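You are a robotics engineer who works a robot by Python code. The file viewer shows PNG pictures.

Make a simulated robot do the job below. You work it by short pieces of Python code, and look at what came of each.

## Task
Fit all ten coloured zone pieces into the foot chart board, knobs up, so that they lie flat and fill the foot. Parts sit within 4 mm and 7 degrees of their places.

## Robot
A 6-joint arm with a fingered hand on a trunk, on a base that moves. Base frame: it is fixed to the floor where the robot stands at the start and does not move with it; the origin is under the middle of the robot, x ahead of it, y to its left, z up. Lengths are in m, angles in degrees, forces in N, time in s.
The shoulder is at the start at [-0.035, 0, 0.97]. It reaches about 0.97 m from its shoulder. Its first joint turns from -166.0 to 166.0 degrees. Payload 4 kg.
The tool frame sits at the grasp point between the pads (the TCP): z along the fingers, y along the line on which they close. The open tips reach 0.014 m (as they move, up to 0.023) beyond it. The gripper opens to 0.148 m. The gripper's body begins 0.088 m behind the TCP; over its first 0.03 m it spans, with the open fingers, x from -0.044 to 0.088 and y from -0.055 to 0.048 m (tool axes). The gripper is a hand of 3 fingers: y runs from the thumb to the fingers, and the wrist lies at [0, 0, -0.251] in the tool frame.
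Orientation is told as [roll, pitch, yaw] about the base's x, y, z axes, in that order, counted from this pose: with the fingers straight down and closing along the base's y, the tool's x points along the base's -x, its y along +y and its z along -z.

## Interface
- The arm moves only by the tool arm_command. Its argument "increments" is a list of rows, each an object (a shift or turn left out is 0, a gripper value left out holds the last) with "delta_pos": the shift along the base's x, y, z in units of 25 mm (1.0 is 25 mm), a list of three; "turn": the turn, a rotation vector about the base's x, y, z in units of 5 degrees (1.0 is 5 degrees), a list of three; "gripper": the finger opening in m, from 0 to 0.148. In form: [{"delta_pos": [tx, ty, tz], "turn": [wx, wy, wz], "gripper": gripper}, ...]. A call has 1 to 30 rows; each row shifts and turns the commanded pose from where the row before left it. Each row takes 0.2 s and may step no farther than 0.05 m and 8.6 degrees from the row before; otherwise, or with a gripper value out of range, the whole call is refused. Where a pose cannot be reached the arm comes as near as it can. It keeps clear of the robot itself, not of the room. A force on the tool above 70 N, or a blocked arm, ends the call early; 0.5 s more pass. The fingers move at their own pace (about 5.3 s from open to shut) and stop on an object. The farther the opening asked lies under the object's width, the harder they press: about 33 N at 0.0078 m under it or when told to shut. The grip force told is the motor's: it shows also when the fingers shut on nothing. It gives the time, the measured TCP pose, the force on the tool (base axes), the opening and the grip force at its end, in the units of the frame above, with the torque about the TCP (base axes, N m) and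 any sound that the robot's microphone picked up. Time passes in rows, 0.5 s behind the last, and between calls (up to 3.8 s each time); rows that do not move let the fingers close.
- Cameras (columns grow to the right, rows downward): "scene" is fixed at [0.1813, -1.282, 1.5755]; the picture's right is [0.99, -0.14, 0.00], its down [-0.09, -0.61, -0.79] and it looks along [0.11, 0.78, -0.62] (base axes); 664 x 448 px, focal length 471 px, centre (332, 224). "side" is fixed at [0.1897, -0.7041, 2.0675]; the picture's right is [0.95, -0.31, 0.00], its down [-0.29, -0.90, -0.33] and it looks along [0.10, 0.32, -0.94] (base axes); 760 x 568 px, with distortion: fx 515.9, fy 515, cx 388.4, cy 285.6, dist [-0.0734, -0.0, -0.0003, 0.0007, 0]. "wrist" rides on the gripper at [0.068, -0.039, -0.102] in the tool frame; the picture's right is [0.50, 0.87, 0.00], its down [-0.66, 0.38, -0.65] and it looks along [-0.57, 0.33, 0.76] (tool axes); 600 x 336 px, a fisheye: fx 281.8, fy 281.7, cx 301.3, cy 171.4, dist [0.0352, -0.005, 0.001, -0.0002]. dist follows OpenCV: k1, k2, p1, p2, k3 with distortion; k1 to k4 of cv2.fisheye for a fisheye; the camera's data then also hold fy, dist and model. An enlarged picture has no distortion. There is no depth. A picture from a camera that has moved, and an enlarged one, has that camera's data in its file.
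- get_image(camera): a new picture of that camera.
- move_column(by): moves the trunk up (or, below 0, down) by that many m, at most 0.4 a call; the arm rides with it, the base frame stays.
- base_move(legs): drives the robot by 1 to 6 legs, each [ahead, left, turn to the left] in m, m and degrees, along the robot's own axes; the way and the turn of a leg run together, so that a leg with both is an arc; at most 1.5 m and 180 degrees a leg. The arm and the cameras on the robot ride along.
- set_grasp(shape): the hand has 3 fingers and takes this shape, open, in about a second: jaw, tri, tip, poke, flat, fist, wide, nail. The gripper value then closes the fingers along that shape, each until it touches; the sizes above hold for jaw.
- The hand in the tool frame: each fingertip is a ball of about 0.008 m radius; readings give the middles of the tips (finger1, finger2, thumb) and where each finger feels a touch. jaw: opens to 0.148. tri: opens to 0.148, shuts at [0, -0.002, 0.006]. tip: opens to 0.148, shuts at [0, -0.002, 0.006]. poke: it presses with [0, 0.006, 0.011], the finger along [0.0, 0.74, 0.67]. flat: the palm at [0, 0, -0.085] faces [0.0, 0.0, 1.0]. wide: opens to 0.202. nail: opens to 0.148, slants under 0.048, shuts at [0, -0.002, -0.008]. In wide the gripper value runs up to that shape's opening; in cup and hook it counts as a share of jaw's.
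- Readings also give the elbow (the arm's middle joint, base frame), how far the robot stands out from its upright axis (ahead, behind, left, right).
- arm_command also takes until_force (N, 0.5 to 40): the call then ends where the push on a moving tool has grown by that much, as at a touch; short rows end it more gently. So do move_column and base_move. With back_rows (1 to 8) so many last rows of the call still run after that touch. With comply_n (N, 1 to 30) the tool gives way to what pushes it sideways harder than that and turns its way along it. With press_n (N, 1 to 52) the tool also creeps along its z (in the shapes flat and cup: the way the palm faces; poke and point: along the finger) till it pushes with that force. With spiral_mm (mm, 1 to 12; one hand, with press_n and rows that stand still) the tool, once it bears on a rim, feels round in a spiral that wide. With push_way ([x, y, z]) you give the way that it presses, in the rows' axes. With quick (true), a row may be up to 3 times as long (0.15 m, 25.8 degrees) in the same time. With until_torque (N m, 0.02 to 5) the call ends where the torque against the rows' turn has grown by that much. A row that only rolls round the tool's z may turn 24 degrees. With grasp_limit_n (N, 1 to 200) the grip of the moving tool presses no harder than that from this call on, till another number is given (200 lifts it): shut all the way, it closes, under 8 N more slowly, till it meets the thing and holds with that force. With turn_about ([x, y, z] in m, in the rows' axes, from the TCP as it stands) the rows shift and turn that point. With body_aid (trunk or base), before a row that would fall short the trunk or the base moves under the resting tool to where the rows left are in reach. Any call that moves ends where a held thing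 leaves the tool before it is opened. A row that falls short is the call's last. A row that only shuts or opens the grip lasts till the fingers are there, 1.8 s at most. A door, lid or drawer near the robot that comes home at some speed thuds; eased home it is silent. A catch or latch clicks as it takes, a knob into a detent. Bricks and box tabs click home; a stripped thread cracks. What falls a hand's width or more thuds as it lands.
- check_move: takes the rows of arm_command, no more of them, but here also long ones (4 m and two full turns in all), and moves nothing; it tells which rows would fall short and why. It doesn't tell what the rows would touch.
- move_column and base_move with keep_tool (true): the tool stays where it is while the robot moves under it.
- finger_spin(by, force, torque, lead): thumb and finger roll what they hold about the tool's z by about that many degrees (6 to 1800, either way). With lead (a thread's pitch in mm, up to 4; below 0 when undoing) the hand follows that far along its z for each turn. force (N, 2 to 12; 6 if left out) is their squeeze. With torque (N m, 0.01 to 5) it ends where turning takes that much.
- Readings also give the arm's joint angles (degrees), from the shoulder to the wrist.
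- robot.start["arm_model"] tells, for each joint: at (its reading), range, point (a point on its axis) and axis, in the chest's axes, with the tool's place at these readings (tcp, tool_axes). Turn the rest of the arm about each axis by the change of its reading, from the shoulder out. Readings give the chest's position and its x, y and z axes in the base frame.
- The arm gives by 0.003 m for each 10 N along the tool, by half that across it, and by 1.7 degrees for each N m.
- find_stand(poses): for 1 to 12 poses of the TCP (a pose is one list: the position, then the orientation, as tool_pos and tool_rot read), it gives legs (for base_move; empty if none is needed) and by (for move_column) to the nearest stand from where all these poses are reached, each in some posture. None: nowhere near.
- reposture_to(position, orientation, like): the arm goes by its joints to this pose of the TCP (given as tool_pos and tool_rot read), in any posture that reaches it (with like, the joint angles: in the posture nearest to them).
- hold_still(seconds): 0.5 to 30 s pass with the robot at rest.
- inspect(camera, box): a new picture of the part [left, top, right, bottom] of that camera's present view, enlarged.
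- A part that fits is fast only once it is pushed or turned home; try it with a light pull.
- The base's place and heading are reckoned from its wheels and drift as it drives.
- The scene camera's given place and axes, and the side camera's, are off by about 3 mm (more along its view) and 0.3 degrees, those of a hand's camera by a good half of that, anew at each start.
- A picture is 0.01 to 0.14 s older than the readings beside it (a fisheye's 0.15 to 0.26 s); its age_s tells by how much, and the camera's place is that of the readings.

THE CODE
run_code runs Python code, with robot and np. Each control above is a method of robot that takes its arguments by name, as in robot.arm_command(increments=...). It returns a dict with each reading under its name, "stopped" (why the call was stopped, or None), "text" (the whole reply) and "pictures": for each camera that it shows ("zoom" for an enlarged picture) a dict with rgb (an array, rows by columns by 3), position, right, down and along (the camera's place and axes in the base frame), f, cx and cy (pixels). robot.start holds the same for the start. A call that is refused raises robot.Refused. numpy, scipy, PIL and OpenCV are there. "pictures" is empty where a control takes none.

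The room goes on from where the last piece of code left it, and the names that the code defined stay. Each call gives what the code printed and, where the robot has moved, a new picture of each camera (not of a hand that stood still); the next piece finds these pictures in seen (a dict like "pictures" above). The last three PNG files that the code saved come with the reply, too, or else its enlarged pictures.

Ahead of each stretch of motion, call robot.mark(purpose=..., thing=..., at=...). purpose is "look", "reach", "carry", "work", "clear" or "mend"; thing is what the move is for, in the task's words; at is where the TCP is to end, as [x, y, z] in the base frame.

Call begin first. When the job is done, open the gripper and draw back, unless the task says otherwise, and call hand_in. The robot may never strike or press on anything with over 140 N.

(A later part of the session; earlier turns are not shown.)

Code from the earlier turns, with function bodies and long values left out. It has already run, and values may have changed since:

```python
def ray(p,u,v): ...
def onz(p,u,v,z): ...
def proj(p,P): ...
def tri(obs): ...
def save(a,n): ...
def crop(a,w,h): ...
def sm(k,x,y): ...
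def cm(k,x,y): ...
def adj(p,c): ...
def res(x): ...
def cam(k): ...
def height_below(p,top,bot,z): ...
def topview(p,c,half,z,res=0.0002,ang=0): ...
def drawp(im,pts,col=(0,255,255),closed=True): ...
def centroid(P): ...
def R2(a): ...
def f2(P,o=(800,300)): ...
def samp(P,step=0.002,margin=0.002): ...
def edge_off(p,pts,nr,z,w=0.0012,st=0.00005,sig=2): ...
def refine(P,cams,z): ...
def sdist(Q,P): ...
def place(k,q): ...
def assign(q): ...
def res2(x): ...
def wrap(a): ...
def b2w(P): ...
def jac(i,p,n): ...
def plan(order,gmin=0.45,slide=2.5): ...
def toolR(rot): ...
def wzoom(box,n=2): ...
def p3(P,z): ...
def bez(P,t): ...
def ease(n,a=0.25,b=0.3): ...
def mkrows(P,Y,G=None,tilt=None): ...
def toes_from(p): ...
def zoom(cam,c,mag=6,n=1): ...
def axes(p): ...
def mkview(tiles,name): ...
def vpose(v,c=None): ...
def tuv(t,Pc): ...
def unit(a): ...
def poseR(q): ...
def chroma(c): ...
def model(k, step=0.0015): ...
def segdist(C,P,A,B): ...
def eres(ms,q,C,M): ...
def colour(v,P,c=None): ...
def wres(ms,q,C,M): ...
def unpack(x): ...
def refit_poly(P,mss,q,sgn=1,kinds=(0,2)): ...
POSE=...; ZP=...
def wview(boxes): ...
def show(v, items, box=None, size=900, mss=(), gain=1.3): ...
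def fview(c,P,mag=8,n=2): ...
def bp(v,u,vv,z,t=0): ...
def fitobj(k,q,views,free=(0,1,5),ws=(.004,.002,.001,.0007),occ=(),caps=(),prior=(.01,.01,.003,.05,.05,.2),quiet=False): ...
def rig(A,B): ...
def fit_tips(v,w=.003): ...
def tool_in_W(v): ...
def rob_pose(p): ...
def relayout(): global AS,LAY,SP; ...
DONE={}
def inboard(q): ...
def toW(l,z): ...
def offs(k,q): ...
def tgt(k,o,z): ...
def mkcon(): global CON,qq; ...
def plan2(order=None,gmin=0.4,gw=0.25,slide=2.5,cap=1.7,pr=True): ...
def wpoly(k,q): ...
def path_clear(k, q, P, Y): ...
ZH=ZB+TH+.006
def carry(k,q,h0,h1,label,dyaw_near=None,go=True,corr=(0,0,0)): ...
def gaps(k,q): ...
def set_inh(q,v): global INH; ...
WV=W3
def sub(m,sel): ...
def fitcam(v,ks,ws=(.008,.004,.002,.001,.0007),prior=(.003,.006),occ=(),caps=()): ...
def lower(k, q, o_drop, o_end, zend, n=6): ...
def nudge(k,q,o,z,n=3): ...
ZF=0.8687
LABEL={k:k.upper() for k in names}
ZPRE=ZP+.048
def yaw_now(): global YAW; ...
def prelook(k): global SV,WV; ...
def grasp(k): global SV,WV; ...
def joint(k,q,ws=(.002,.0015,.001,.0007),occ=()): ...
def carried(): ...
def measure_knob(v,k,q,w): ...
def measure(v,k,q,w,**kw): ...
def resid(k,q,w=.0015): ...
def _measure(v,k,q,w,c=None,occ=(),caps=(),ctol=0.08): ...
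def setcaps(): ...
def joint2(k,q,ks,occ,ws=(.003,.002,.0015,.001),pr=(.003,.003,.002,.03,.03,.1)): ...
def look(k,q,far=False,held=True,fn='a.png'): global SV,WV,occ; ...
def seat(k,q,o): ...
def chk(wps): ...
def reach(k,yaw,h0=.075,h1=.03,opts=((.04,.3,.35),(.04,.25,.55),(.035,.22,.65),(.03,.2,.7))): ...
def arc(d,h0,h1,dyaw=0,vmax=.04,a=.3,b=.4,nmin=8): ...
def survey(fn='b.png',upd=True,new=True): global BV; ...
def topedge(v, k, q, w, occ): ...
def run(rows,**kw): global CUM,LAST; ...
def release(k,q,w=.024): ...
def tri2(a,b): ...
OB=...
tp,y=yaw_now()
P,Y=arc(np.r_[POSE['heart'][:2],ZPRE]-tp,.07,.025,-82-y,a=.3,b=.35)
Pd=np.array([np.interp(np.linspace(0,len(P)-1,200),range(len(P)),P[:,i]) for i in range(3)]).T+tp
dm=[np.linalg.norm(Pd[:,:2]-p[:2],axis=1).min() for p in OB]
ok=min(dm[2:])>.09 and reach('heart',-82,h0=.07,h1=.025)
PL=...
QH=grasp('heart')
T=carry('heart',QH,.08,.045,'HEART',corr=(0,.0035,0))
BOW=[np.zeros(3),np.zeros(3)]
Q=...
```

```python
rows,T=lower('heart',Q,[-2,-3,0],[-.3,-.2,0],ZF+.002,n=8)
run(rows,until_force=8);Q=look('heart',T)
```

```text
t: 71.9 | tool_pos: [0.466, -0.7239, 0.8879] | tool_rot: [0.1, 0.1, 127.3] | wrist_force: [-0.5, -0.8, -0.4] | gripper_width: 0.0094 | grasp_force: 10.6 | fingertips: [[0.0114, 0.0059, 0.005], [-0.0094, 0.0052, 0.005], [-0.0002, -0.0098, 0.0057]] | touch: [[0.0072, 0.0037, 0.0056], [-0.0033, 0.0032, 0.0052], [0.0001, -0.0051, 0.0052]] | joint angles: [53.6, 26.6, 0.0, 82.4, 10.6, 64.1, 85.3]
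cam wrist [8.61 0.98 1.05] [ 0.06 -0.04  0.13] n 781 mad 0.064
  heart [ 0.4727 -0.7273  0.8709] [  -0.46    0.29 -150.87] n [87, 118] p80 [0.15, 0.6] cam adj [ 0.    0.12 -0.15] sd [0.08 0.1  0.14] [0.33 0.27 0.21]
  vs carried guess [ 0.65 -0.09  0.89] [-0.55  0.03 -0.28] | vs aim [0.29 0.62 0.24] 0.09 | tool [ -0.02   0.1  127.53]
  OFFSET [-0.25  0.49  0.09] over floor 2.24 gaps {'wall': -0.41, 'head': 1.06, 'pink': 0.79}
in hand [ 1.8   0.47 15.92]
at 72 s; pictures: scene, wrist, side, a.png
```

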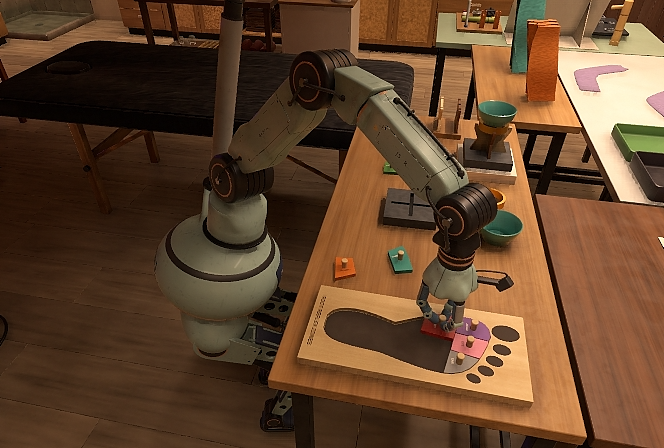

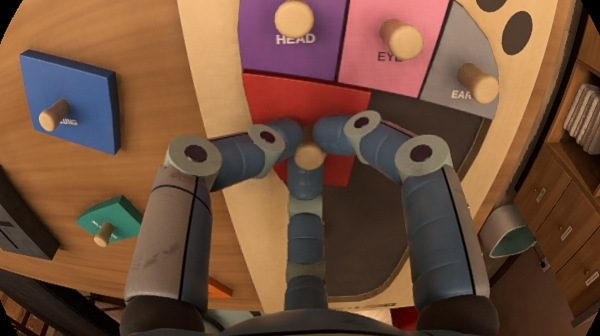

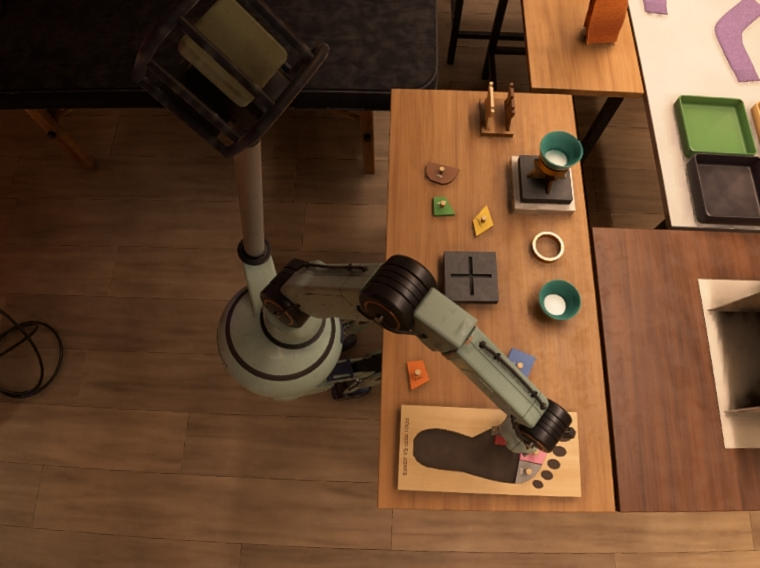

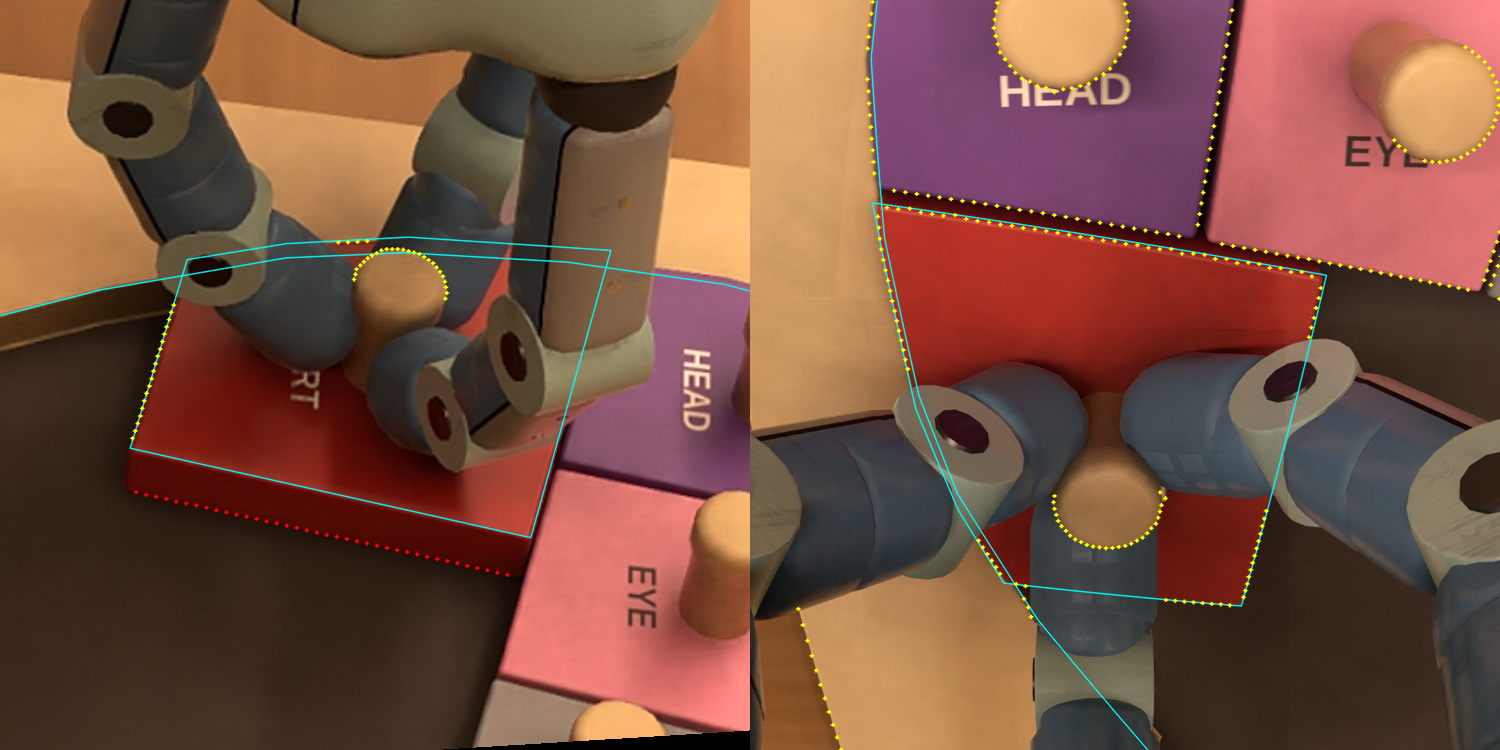

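```python
rows,T=nudge('heart',Q,[.7,.7,0],ZF+.0001,n=3);r=run(rows);Q=look('heart',T)
if Q[2]-ZF<.0012 and np.linalg.norm(r['wrist_force'])<8: Q,ok=release('heart',Q,.034);print(ok)
```

```text
t: 72.9 | tool_pos: [0.4652, -0.7247, 0.8856] | tool_rot: [0.0, 0.0, 126.8] | wrist_force: [-0.1, 0.6, 2.6] | gripper_width: 0.0097 | grasp_force: 12.7 | fingertips: [[0.0114, 0.0059, 0.005], [-0.0094, 0.0052, 0.005], [-0.0002, -0.0098, 0.0057]] | touch: [[0.0068, 0.0039, 0.005], [-0.005, 0.0028, 0.0054], [-0.0002, -0.006, 0.0072]] | joint angles: [53.6, 26.8, 0.0, 82.5, 10.7, 63.8, 85.7]
cam wrist [ 8.04  1.27 -0.99] [-0.02 -0.01  0.14] n 773 mad 0.073
  heart [ 0.4733 -0.7272  0.8688] [   0.01    0.08 -151.15] n [85, 97] p80 [0.16, 0.31] cam adj [-0.01  0.14 -0.14] sd [0.09 0.09 0.13] [0.33 0.25 0.19]
  vs carried guess [-0.34  0.31 -0.27] [ 0.46 -0.18  0.24] | vs aim [-0.45  0.2   0.04] -0.18 | tool [ -0.02   0.12 127.04]
  OFFSET [ 0.21  0.73 -0.18] over floor 0.14 gaps {'wall': -0.5, 'head': 0.69, 'pink': 0.47}
in hand [ 1.46  0.54 16.08]
t: 74.6 | tool_pos: [0.4679, -0.7242, 0.8849] | tool_rot: [0.1, 0.0, 126.8] | wrist_force: [0.6, -0.6, -1.2] | mean force: [-0.26, -0.37, 1.8] | gripper_width: 0.0313 | grasp_force: 0.0 | fingertips: [[0.0168, 0.0091, 0.0044], [-0.0152, 0.0089, 0.0041], [0.0002, -0.0197, 0.0039]] | joint angles: [53.6, 26.8, 0.0, 82.6, 10.7, 63.7, 85.7]
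cam wrist [ 8.03 -0.71  1.08] [ 0.01 -0.02  0.1 ] n 754 mad 0.065
  heart [ 0.4734 -0.7269  0.8711] [  -4.93    1.92 -151.3 ] n [77, 116] p80 [0.05, 0.4] cam adj [-0.02  0.12 -0.12] sd [0.09 0.09 0.14] [0.31 0.27 0.21]
  vs carried guess [0.14 0.3  2.4 ] [-4.93  1.92 -0.15] | vs aim [0.14 0.3  2.4 ] -0.15 | tool [  0.     0.07 127.02]
  OFFSET [ 0.23  1.06 -0.33] over floor 2.4 gaps {'wall': -0.75, 'head': 0.75, 'pink': 0.54}
False
at 75 s; pictures: scene, wrist, side, a.png, c.png
```

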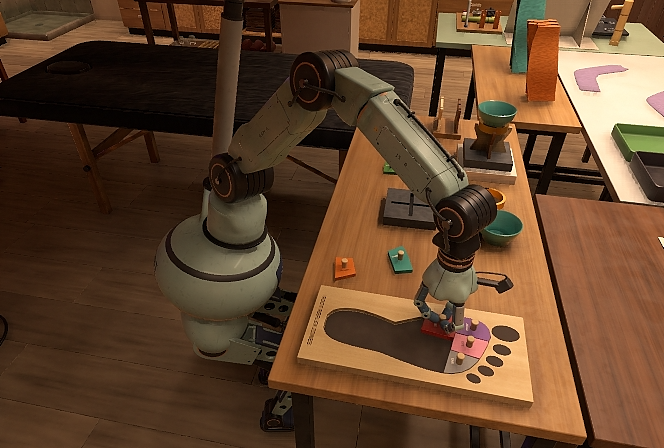

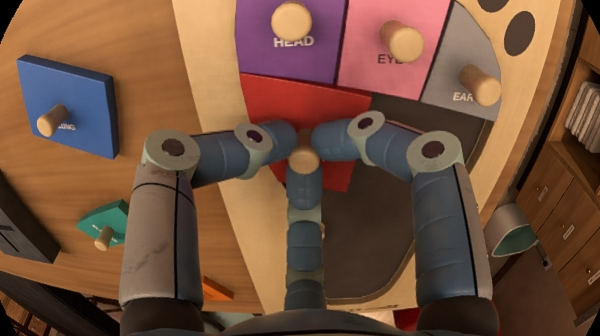

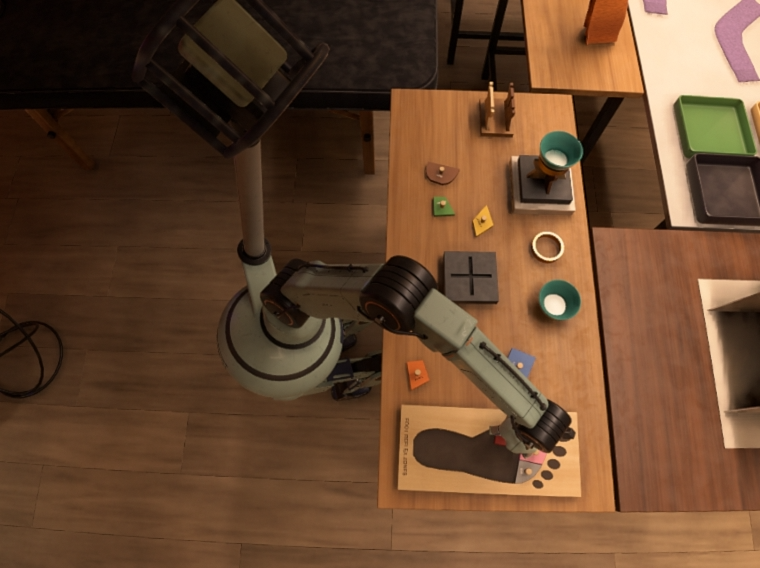

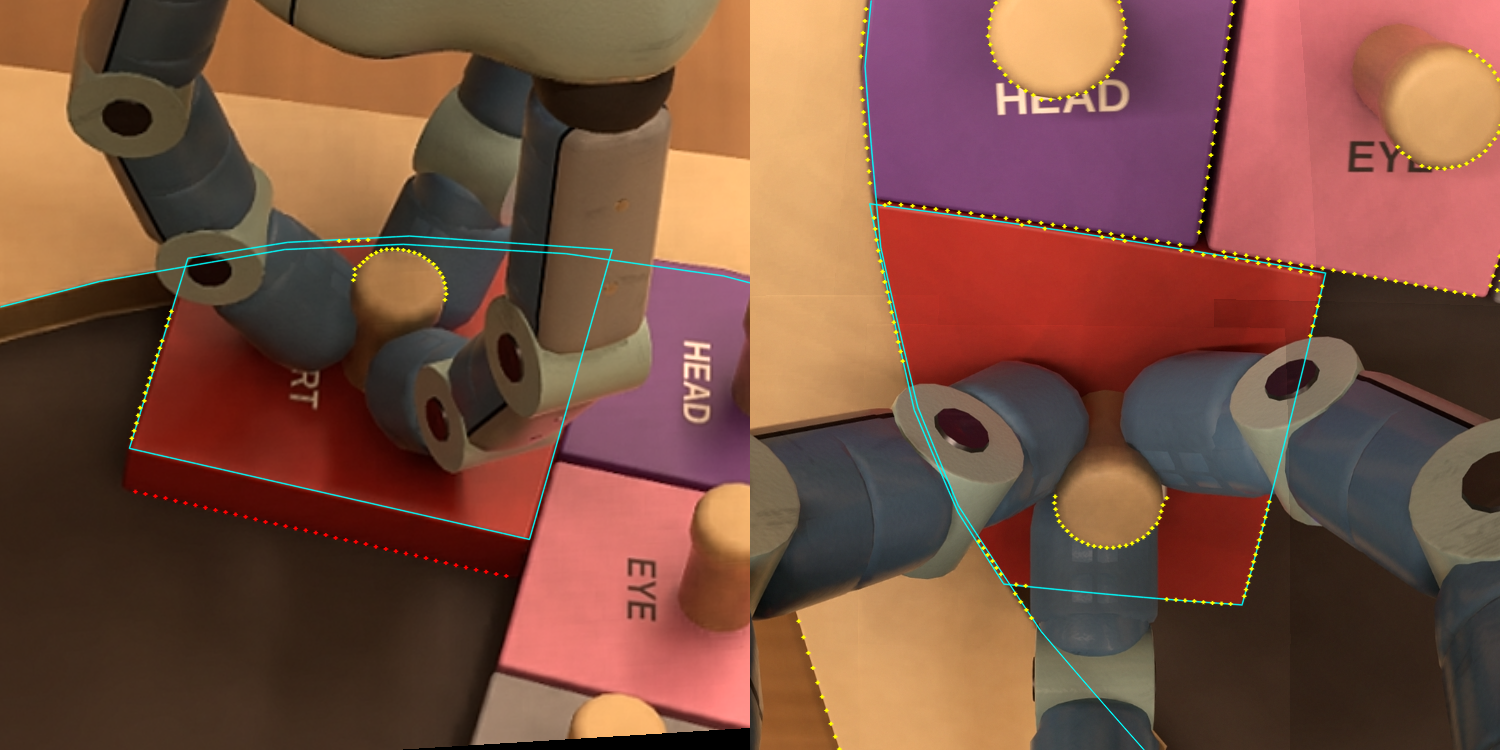

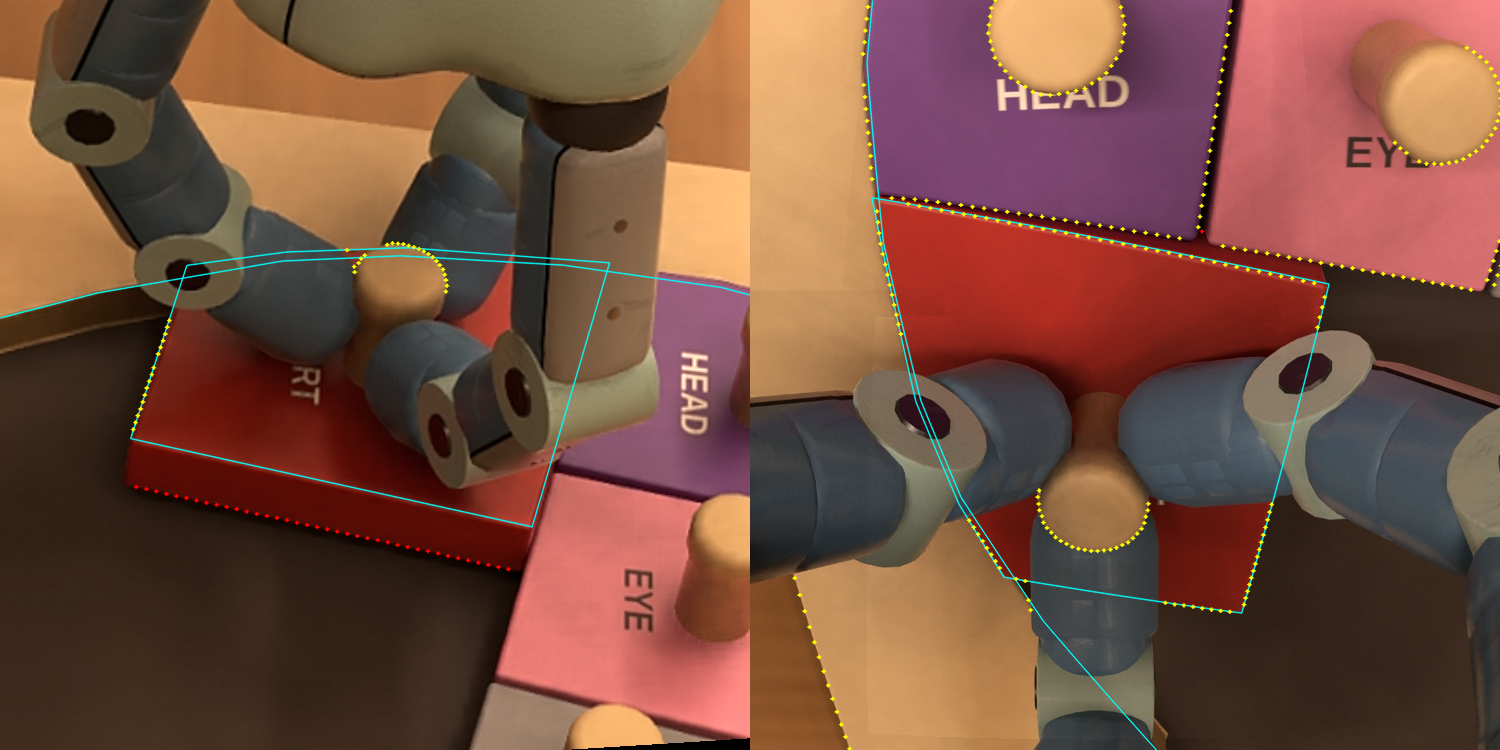

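```python
del DONE['heart']
LAST=robot.hold_still(seconds=.5);print({k:LAST.get(k) for k in('t','gripper_width','grasp_force','fingertips','touch')})
T=Q.copy();T[2:5]=ZF,0,0;Q=look('heart',T,held=False)
DONE['heart']=1;POSE['heart']=Q.copy();POSE['heart'][2:5]=ZF,0,0
```

```text
{'t': 75.1, 'gripper_width': 0.0338, 'grasp_force': 0.1, 'fingertips': [[0.0234, 0.0139, 0.0064], [-0.0235, 0.0131, 0.0065], [0.0005, -0.0267, 0.0072]], 'touch': [[0.0227, 0.013, 0.0158], [-0.023, 0.0125, 0.0165], [-0.0016, -0.0284, 0.0162]]}
cam wrist [8.96 1.39 0.88] [ 0.03 -0.06  0.05] n 756 mad 0.063
  heart [ 0.4734 -0.7272  0.8687] [  -0.26    0.13 -151.43] n [86, 109] p80 [0.15, 0.35] cam adj [-0.    0.11 -0.13] sd [0.1  0.1  0.13] [0.25 0.26 0.23]
  vs carried guess [-0.02 -0.28  0.02] [-0.26  0.13 -0.14] | vs aim [-0.02 -0.28  0.02] -0.14 | tool [ -0.02   0.19 127.05]
  OFFSET [ 0.31  0.79 -0.47] over floor 0.02 gaps {'wall': -0.4, 'head': 0.64, 'pink': 0.43}
at 75 s; pictures: scene, wrist, side, a.png
```

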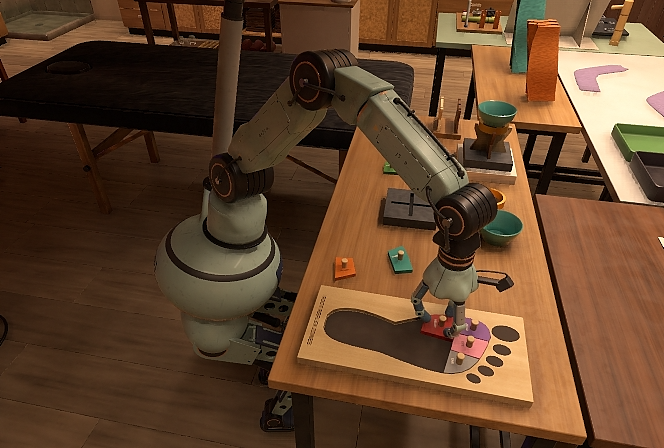

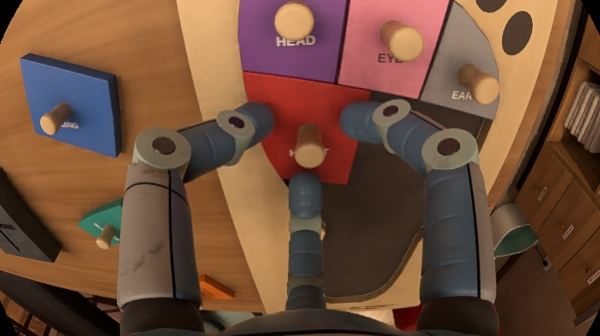

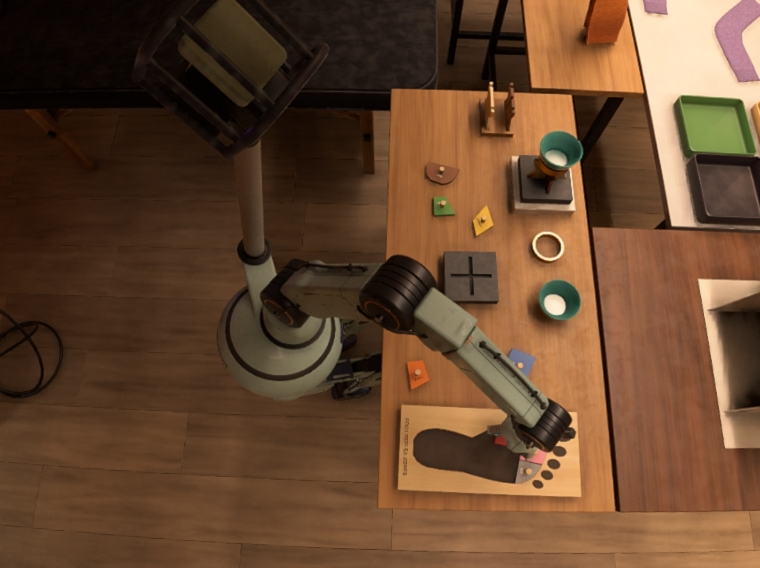

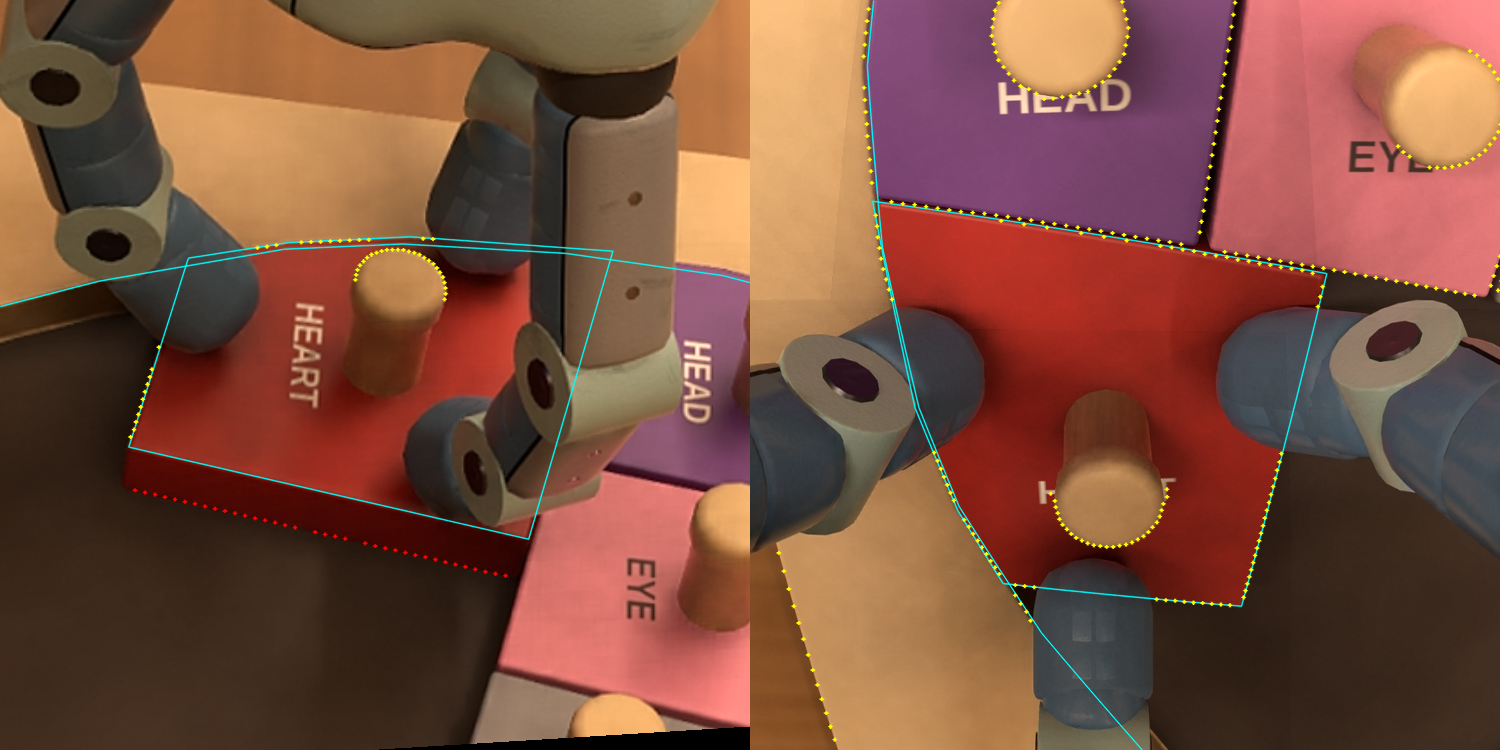

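```python
ZG=ZP+.0187
ok=reach('lung',-236,h0=.065,h1=.025)
if ok: prelook('lung');survey();PL=plan2()
```

```text
lung [ 0.5512 -0.5891  0.857 ] [ 0.    0.   -0.04] n [10, 103] mad [0.45, 0.04] sd [0.08 0.08 0.  ] [0.   0.   0.21]
  shift since start [-0.14  0.05]
reach [0.0783 0.1363 0.0186] -3.0 8 first rows [[0.0, 0.0, 7.0], [1.0, 2.0, 27.0], [13.0, 23.0, 51.0], [34.0, 59.0, 53.0], [54.0, 94.0, 47.0], [72.0, 125.0, 38.0]]
t: 77.2 | tool_pos: [0.545, -0.5888, 0.9062] | tool_rot: [0.2, 0.1, 124.2] | wrist_force: [-0.2, -0.7, -0.9] | gripper_width: 0.0265 | grasp_force: 0.0 | fingertips: [[0.0173, 0.0099, 0.0056], [-0.0192, 0.0102, 0.0054], [0.0001, -0.0218, 0.0064]] | joint angles: [37.2, 18.5, 0.0, 89.2, 8.0, 62.8, 106.0]
lung [ 0.5512 -0.5892  0.857 ] [ 0.    0.   -0.07] n [112] mad [0.04] sd [0.11 0.11 0.  ] [0.   0.   0.24]
  shift [-0.11 -0.06]
cam wrist [8.28 0.29 0.22] [-0.01 -0.07  0.03] n 754 mad 0.049
  tool-knob [-0.57 -0.02 47.78] -235.83
board shift [0.   0.03] -0.006 [657, 691]
  head offset [ 0.14  0.53 -0.34] was [-0.04  0.58 -0.33] n [83, 101] res 0.05 0.19 z -0.07 tilt [ 0.2 -0.1]
  pink offset [-0.42 -0.02  0.07] was [-0.44 -0.01  0.09] n [91, 109] res 0.04 0.1 z 0.02 tilt [0.1 0.1]
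  ear offset [-1.08 -0.54 -0.67] was [-1.08 -0.54 -0.67] n [85, 94] res 0.04 0.13 z -0.21 tilt [0.8 0.1]
  heart offset [ 0.3   0.8  -0.72] was [ 0.31  0.79 -0.47] n [126, 131] res -0.15 0.2 z 0.11 tilt [-0.2  0.2]
lung final [-0.4   0.73 -0.  ] drop [-1.13  0.73 -0.  ] clear 1.12
heel final [ 0.58 -0.41 -0.  ] drop [ 3.08 -0.03 -0.  ] clear 0.97
bowel final [-0.21 -0.18 -0.  ] drop [ 0.94  1.07 -0.  ] clear 1.7
bladder final [-0.09 -0.   -0.  ] drop [ 0.4  -0.51 -0.  ] clear 0.97
kidney final [ 0.19 -0.38 -0.  ] drop [-0.25  0.46 -0.  ] clear 0.97
stomach final [-0.45 -0.69 -0.  ] drop [-0.45 -0.69 -0.  ] clear 0.98
at 77 s; pictures: scene, wrist, side, a.png, b.png
```

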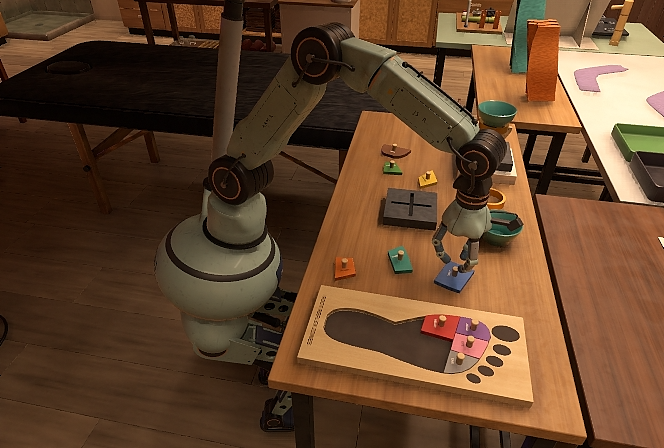

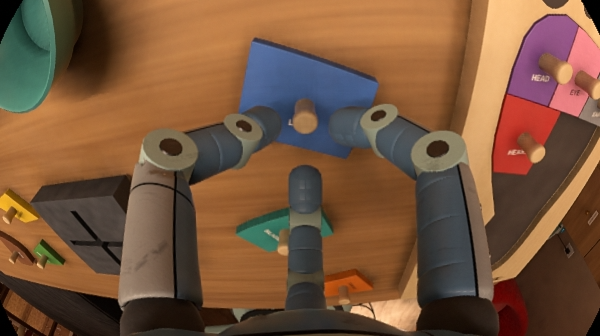

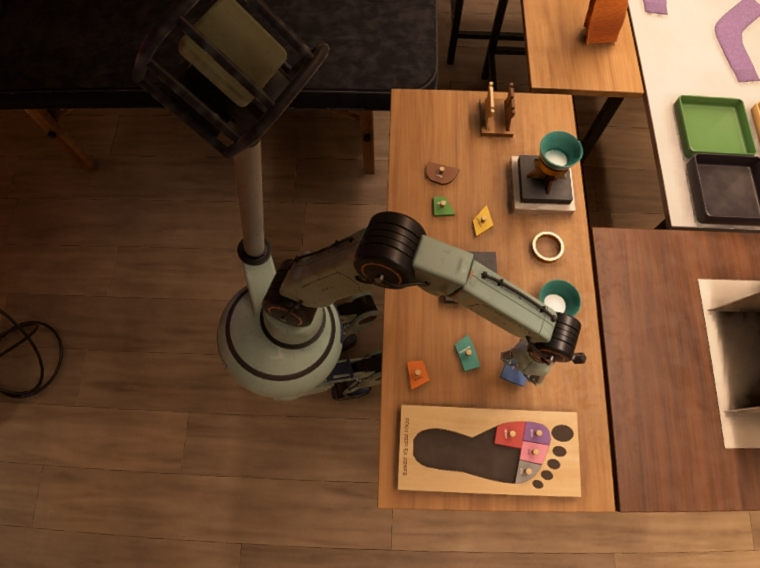

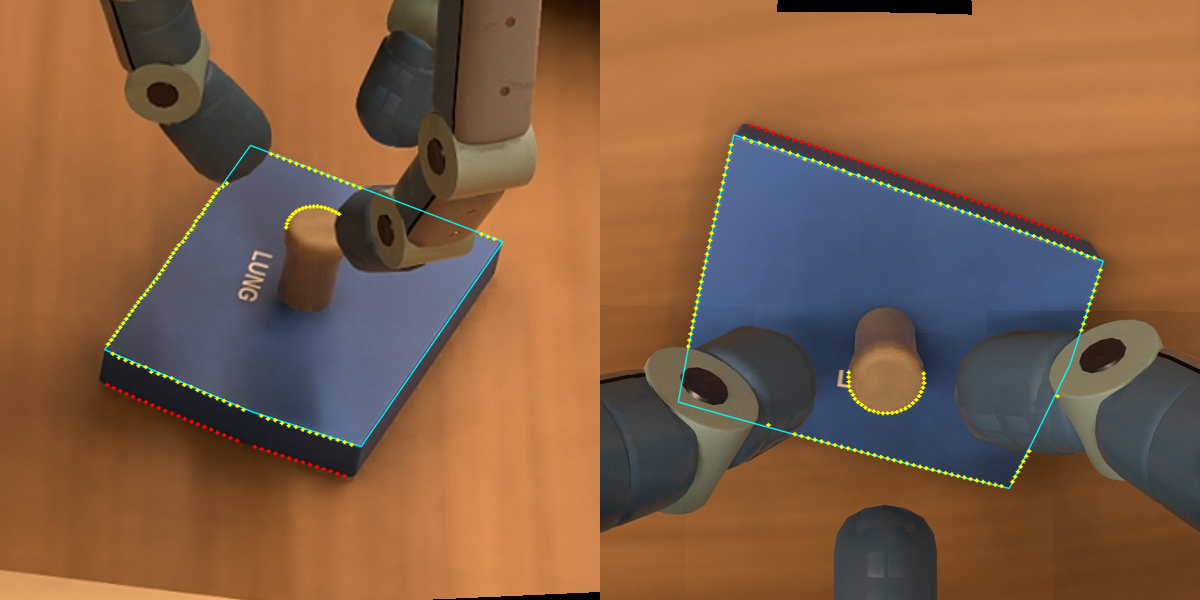

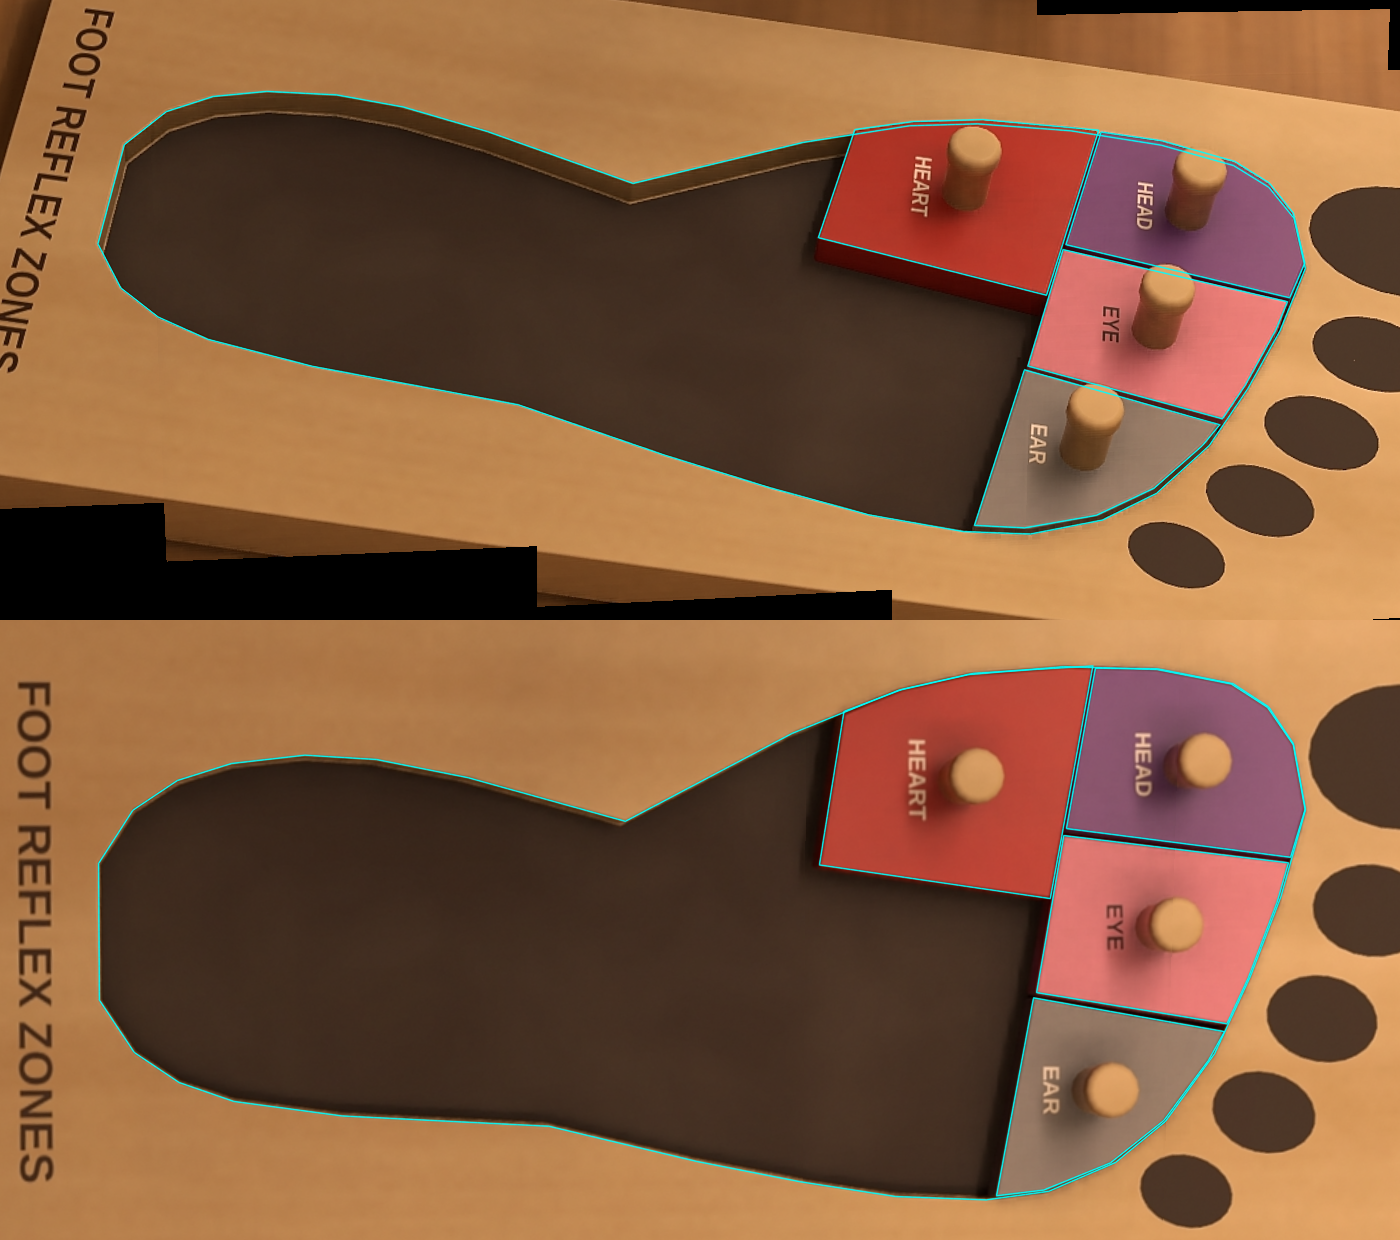

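```python
def carry(k,q,h0,h1,bow=None,corr=(0,0,0),go=True,zh=None,vmax=.04):
    global BOW
    T=tgt(k,PL[k]['drop'],zh or ZH);dy=wrap(np.degrees(T[5]-q[5]));tp,Rt=tool_in_W(WV)
    e=(Rt@(INH[0]-AX))[:2];d=T[:3]-q[:3]+corr;d[:2]-=R2(np.radians(dy))@e-e
    BOW=[np.zeros(3),np.zeros(3)] if bow is None else [np.array(b,float) for b in bow]
    P,Y=arc(d,h0,h1,dy,vmax=vmax);BOW=[np.zeros(3),np.zeros(3)]
    cl=path_clear(k,q,P,Y);print('carry',d,round(dy,1),len(P)-1,cl)
    rows=mkrows(P,Y);ck=robot.check_move(increments=rows)['text']
    if not ck.startswith('every') or min(cl.values())<3 or min([99]+[v for n,v in cl.items() if 'knob' in n])<10: print('NOT RUN',ck);return None
    if not go: return None
    robot.mark(purpose='carry',thing=LABEL[k]+' zone piece',at=[float(a) for a in LAST['tool_pos']+d-[0,0,T[2]-ZF]])
    run(rows);T[3:5]=R2(np.radians(dy))@q[3:5];return T
AX=np.array([-.5,.5,0])
def held_ok(q): return .008<LAST['gripper_width']<.013 and LAST['grasp_force']>6 and np.abs(np.degrees(q[3:5])).max()<2.5
QH=grasp('lung')
if held_ok(QH):
    T=carry('lung',QH,.075,.055,bow=[(0,0,0),(-.07,-.01,0)],vmax=.032)
    if T is not None: Q=look('lung',T,far=True)
```

```text
t: 79.8 | tool_pos: [0.5464, -0.5878, 0.8751] | tool_rot: [0.1, 0.1, 124.2] | wrist_force: [-0.1, 0.5, 0.4] | gripper_width: 0.0092 | grasp_force: 15.1 | fingertips: [[0.0102, 0.0052, 0.0046], [-0.0107, 0.0059, 0.0051], [0.0, -0.0094, 0.0047]] | touch: [[0.0045, 0.0028, 0.006], [-0.0063, 0.0027, 0.0058], [-0.0001, -0.0054, 0.0051]] | joint angles: [36.7, 20.3, 0.0, 91.4, 8.2, 58.8, 105.9]
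  joint n [145, 188] mad 0.059 cam adj [-0.21 -0.73 -0.15]
  grasp moved it [-0.36 -0.64  2.42] [-0.18 -0.29 -1.02]
in hand [-0.22  0.57 16.12]
carry [-0.1264 -0.3647  0.0231] 14.0 23 {'board': 41, 'heart': 45, 'head': 45, 'heart knob': 28, 'pink': 50, 'head knob': 32, 'ear': 51, 'pink knob': 32, 'ear knob': 32}
NOT RUN would fall short: row 16, 17, 18, 19 (row 16: the arm is stretched; short by 0.004 m and 0.0 degrees; no clear posture reaches the last pose from here; it does with the base 0.0 m ahead and -0.1 to the left; it does with the tool turned by [-20.0, -22.0, 0.0] degrees about the base axes; with body_aid the robot looks for a place from which the rows are in reach)
fingertips at the last pose, as now bent (base frame): [[0.424, -0.963, 0.893], [0.408, -0.95, 0.893], [0.427, -0.945, 0.893]]
at 80 s; pictures: scene, wrist, side, b.png
```

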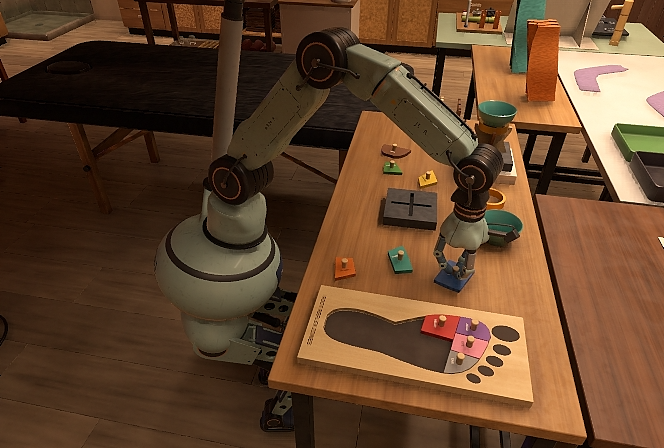

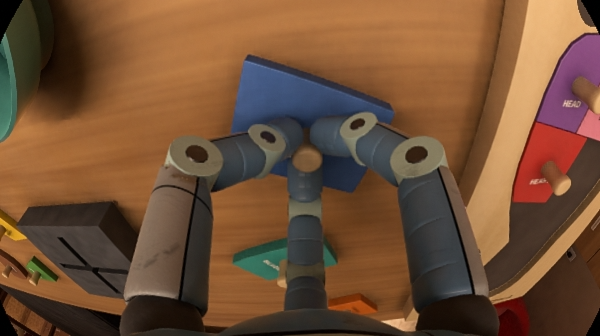

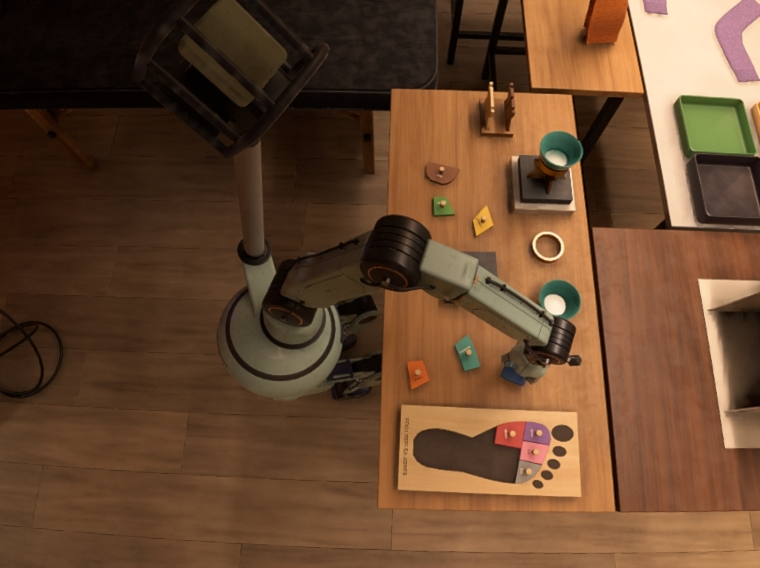

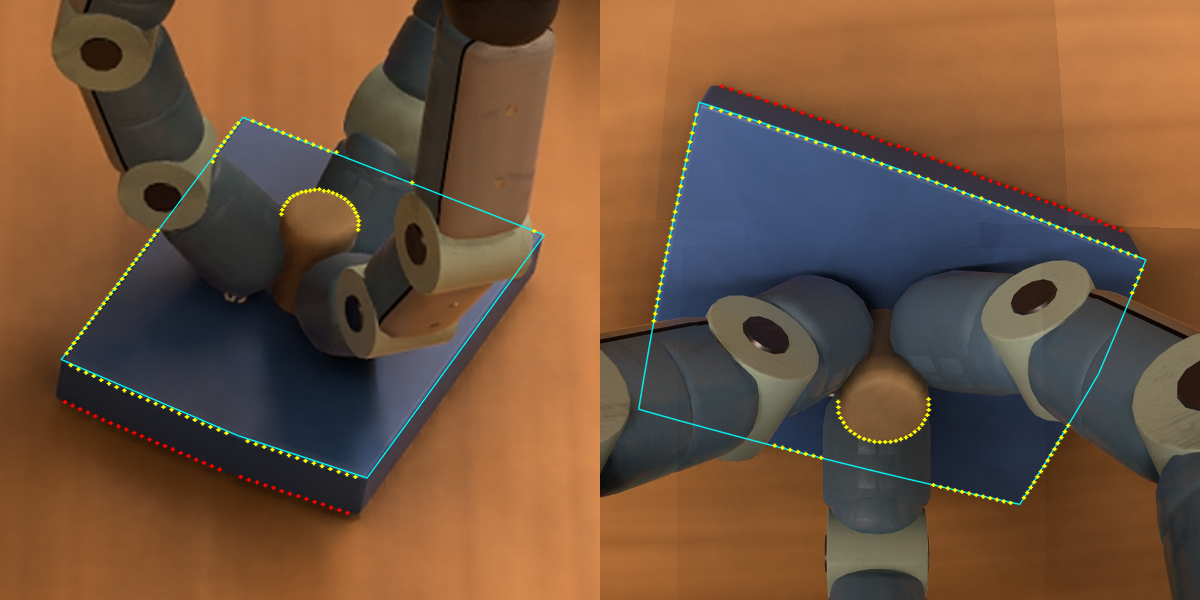

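```python
AX=np.array([-.0005,.0005,0]);ZG=ZP+.018
_pc=path_clear
def path_clear(k,q,P,Y):
    assert np.linalg.norm(q[:2]+P[-1,:2]-tgt(k,[0,0,0],0)[:2])<.012 and abs(q[2]+P[-1,2]-ZH)<.004,'goal off'
    return _pc(k,q,P,Y)
T=carry('lung',QH,.075,.055,bow=[(0,0,0),(-.07,-.01,0)],vmax=.03)
if T is not None: Q=look('lung',T,far=True)
```

```text
carry [-0.1149 -0.1929  0.0231] 14.0 17 {'board': 6, 'heart': 4, 'heart knob': 24, 'pink': 4, 'ear': 4}
t: 83.6 | tool_pos: [0.4329, -0.7818, 0.8983] | tool_rot: [-0.1, -0.1, 137.6] | wrist_force: [0.9, 0.4, -0.1] | gripper_width: 0.0096 | grasp_force: 14.9 | fingertips: [[0.0102, 0.0052, 0.0046], [-0.0101, 0.0061, 0.0044], [0.0, -0.0094, 0.0047]] | touch: [[0.0053, 0.0023, 0.0048], [-0.0049, 0.0032, 0.0055], [0.0004, -0.0054, 0.0051]] | joint angles: [60.0, 31.2, 0.0, 74.4, 11.1, 68.9, 69.1]
cam wrist [9.36 0.96 2.38] [ 0.07 -0.03  0.07] n 482 mad 0.045
  lung [ 0.4373 -0.7829  0.8821] [ 0.61 -0.37 12.3 ] n [145, 180] p80 [0.2, 0.29] cam adj [-0.09 -0.02 -0.25] sd [0.07 0.09 0.12] [0.19 0.23 0.15]
  vs carried guess [-0.54  0.2  -0.63] [ 0.38 -0.18 -0.18] | vs aim [ 1.23 -0.29 -0.41] -0.59 | tool [ -0.2   -0.16 137.79]
  OFFSET [ 0.13  0.9  -0.59] over floor 13.45 gaps {'wall': 1.1, 'pink': 0.3, 'ear': 0.12, 'heart': 0.97}
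in hand [-0.64  0.75 16.53]
at 84 s; pictures: scene, wrist, side, a.png
```

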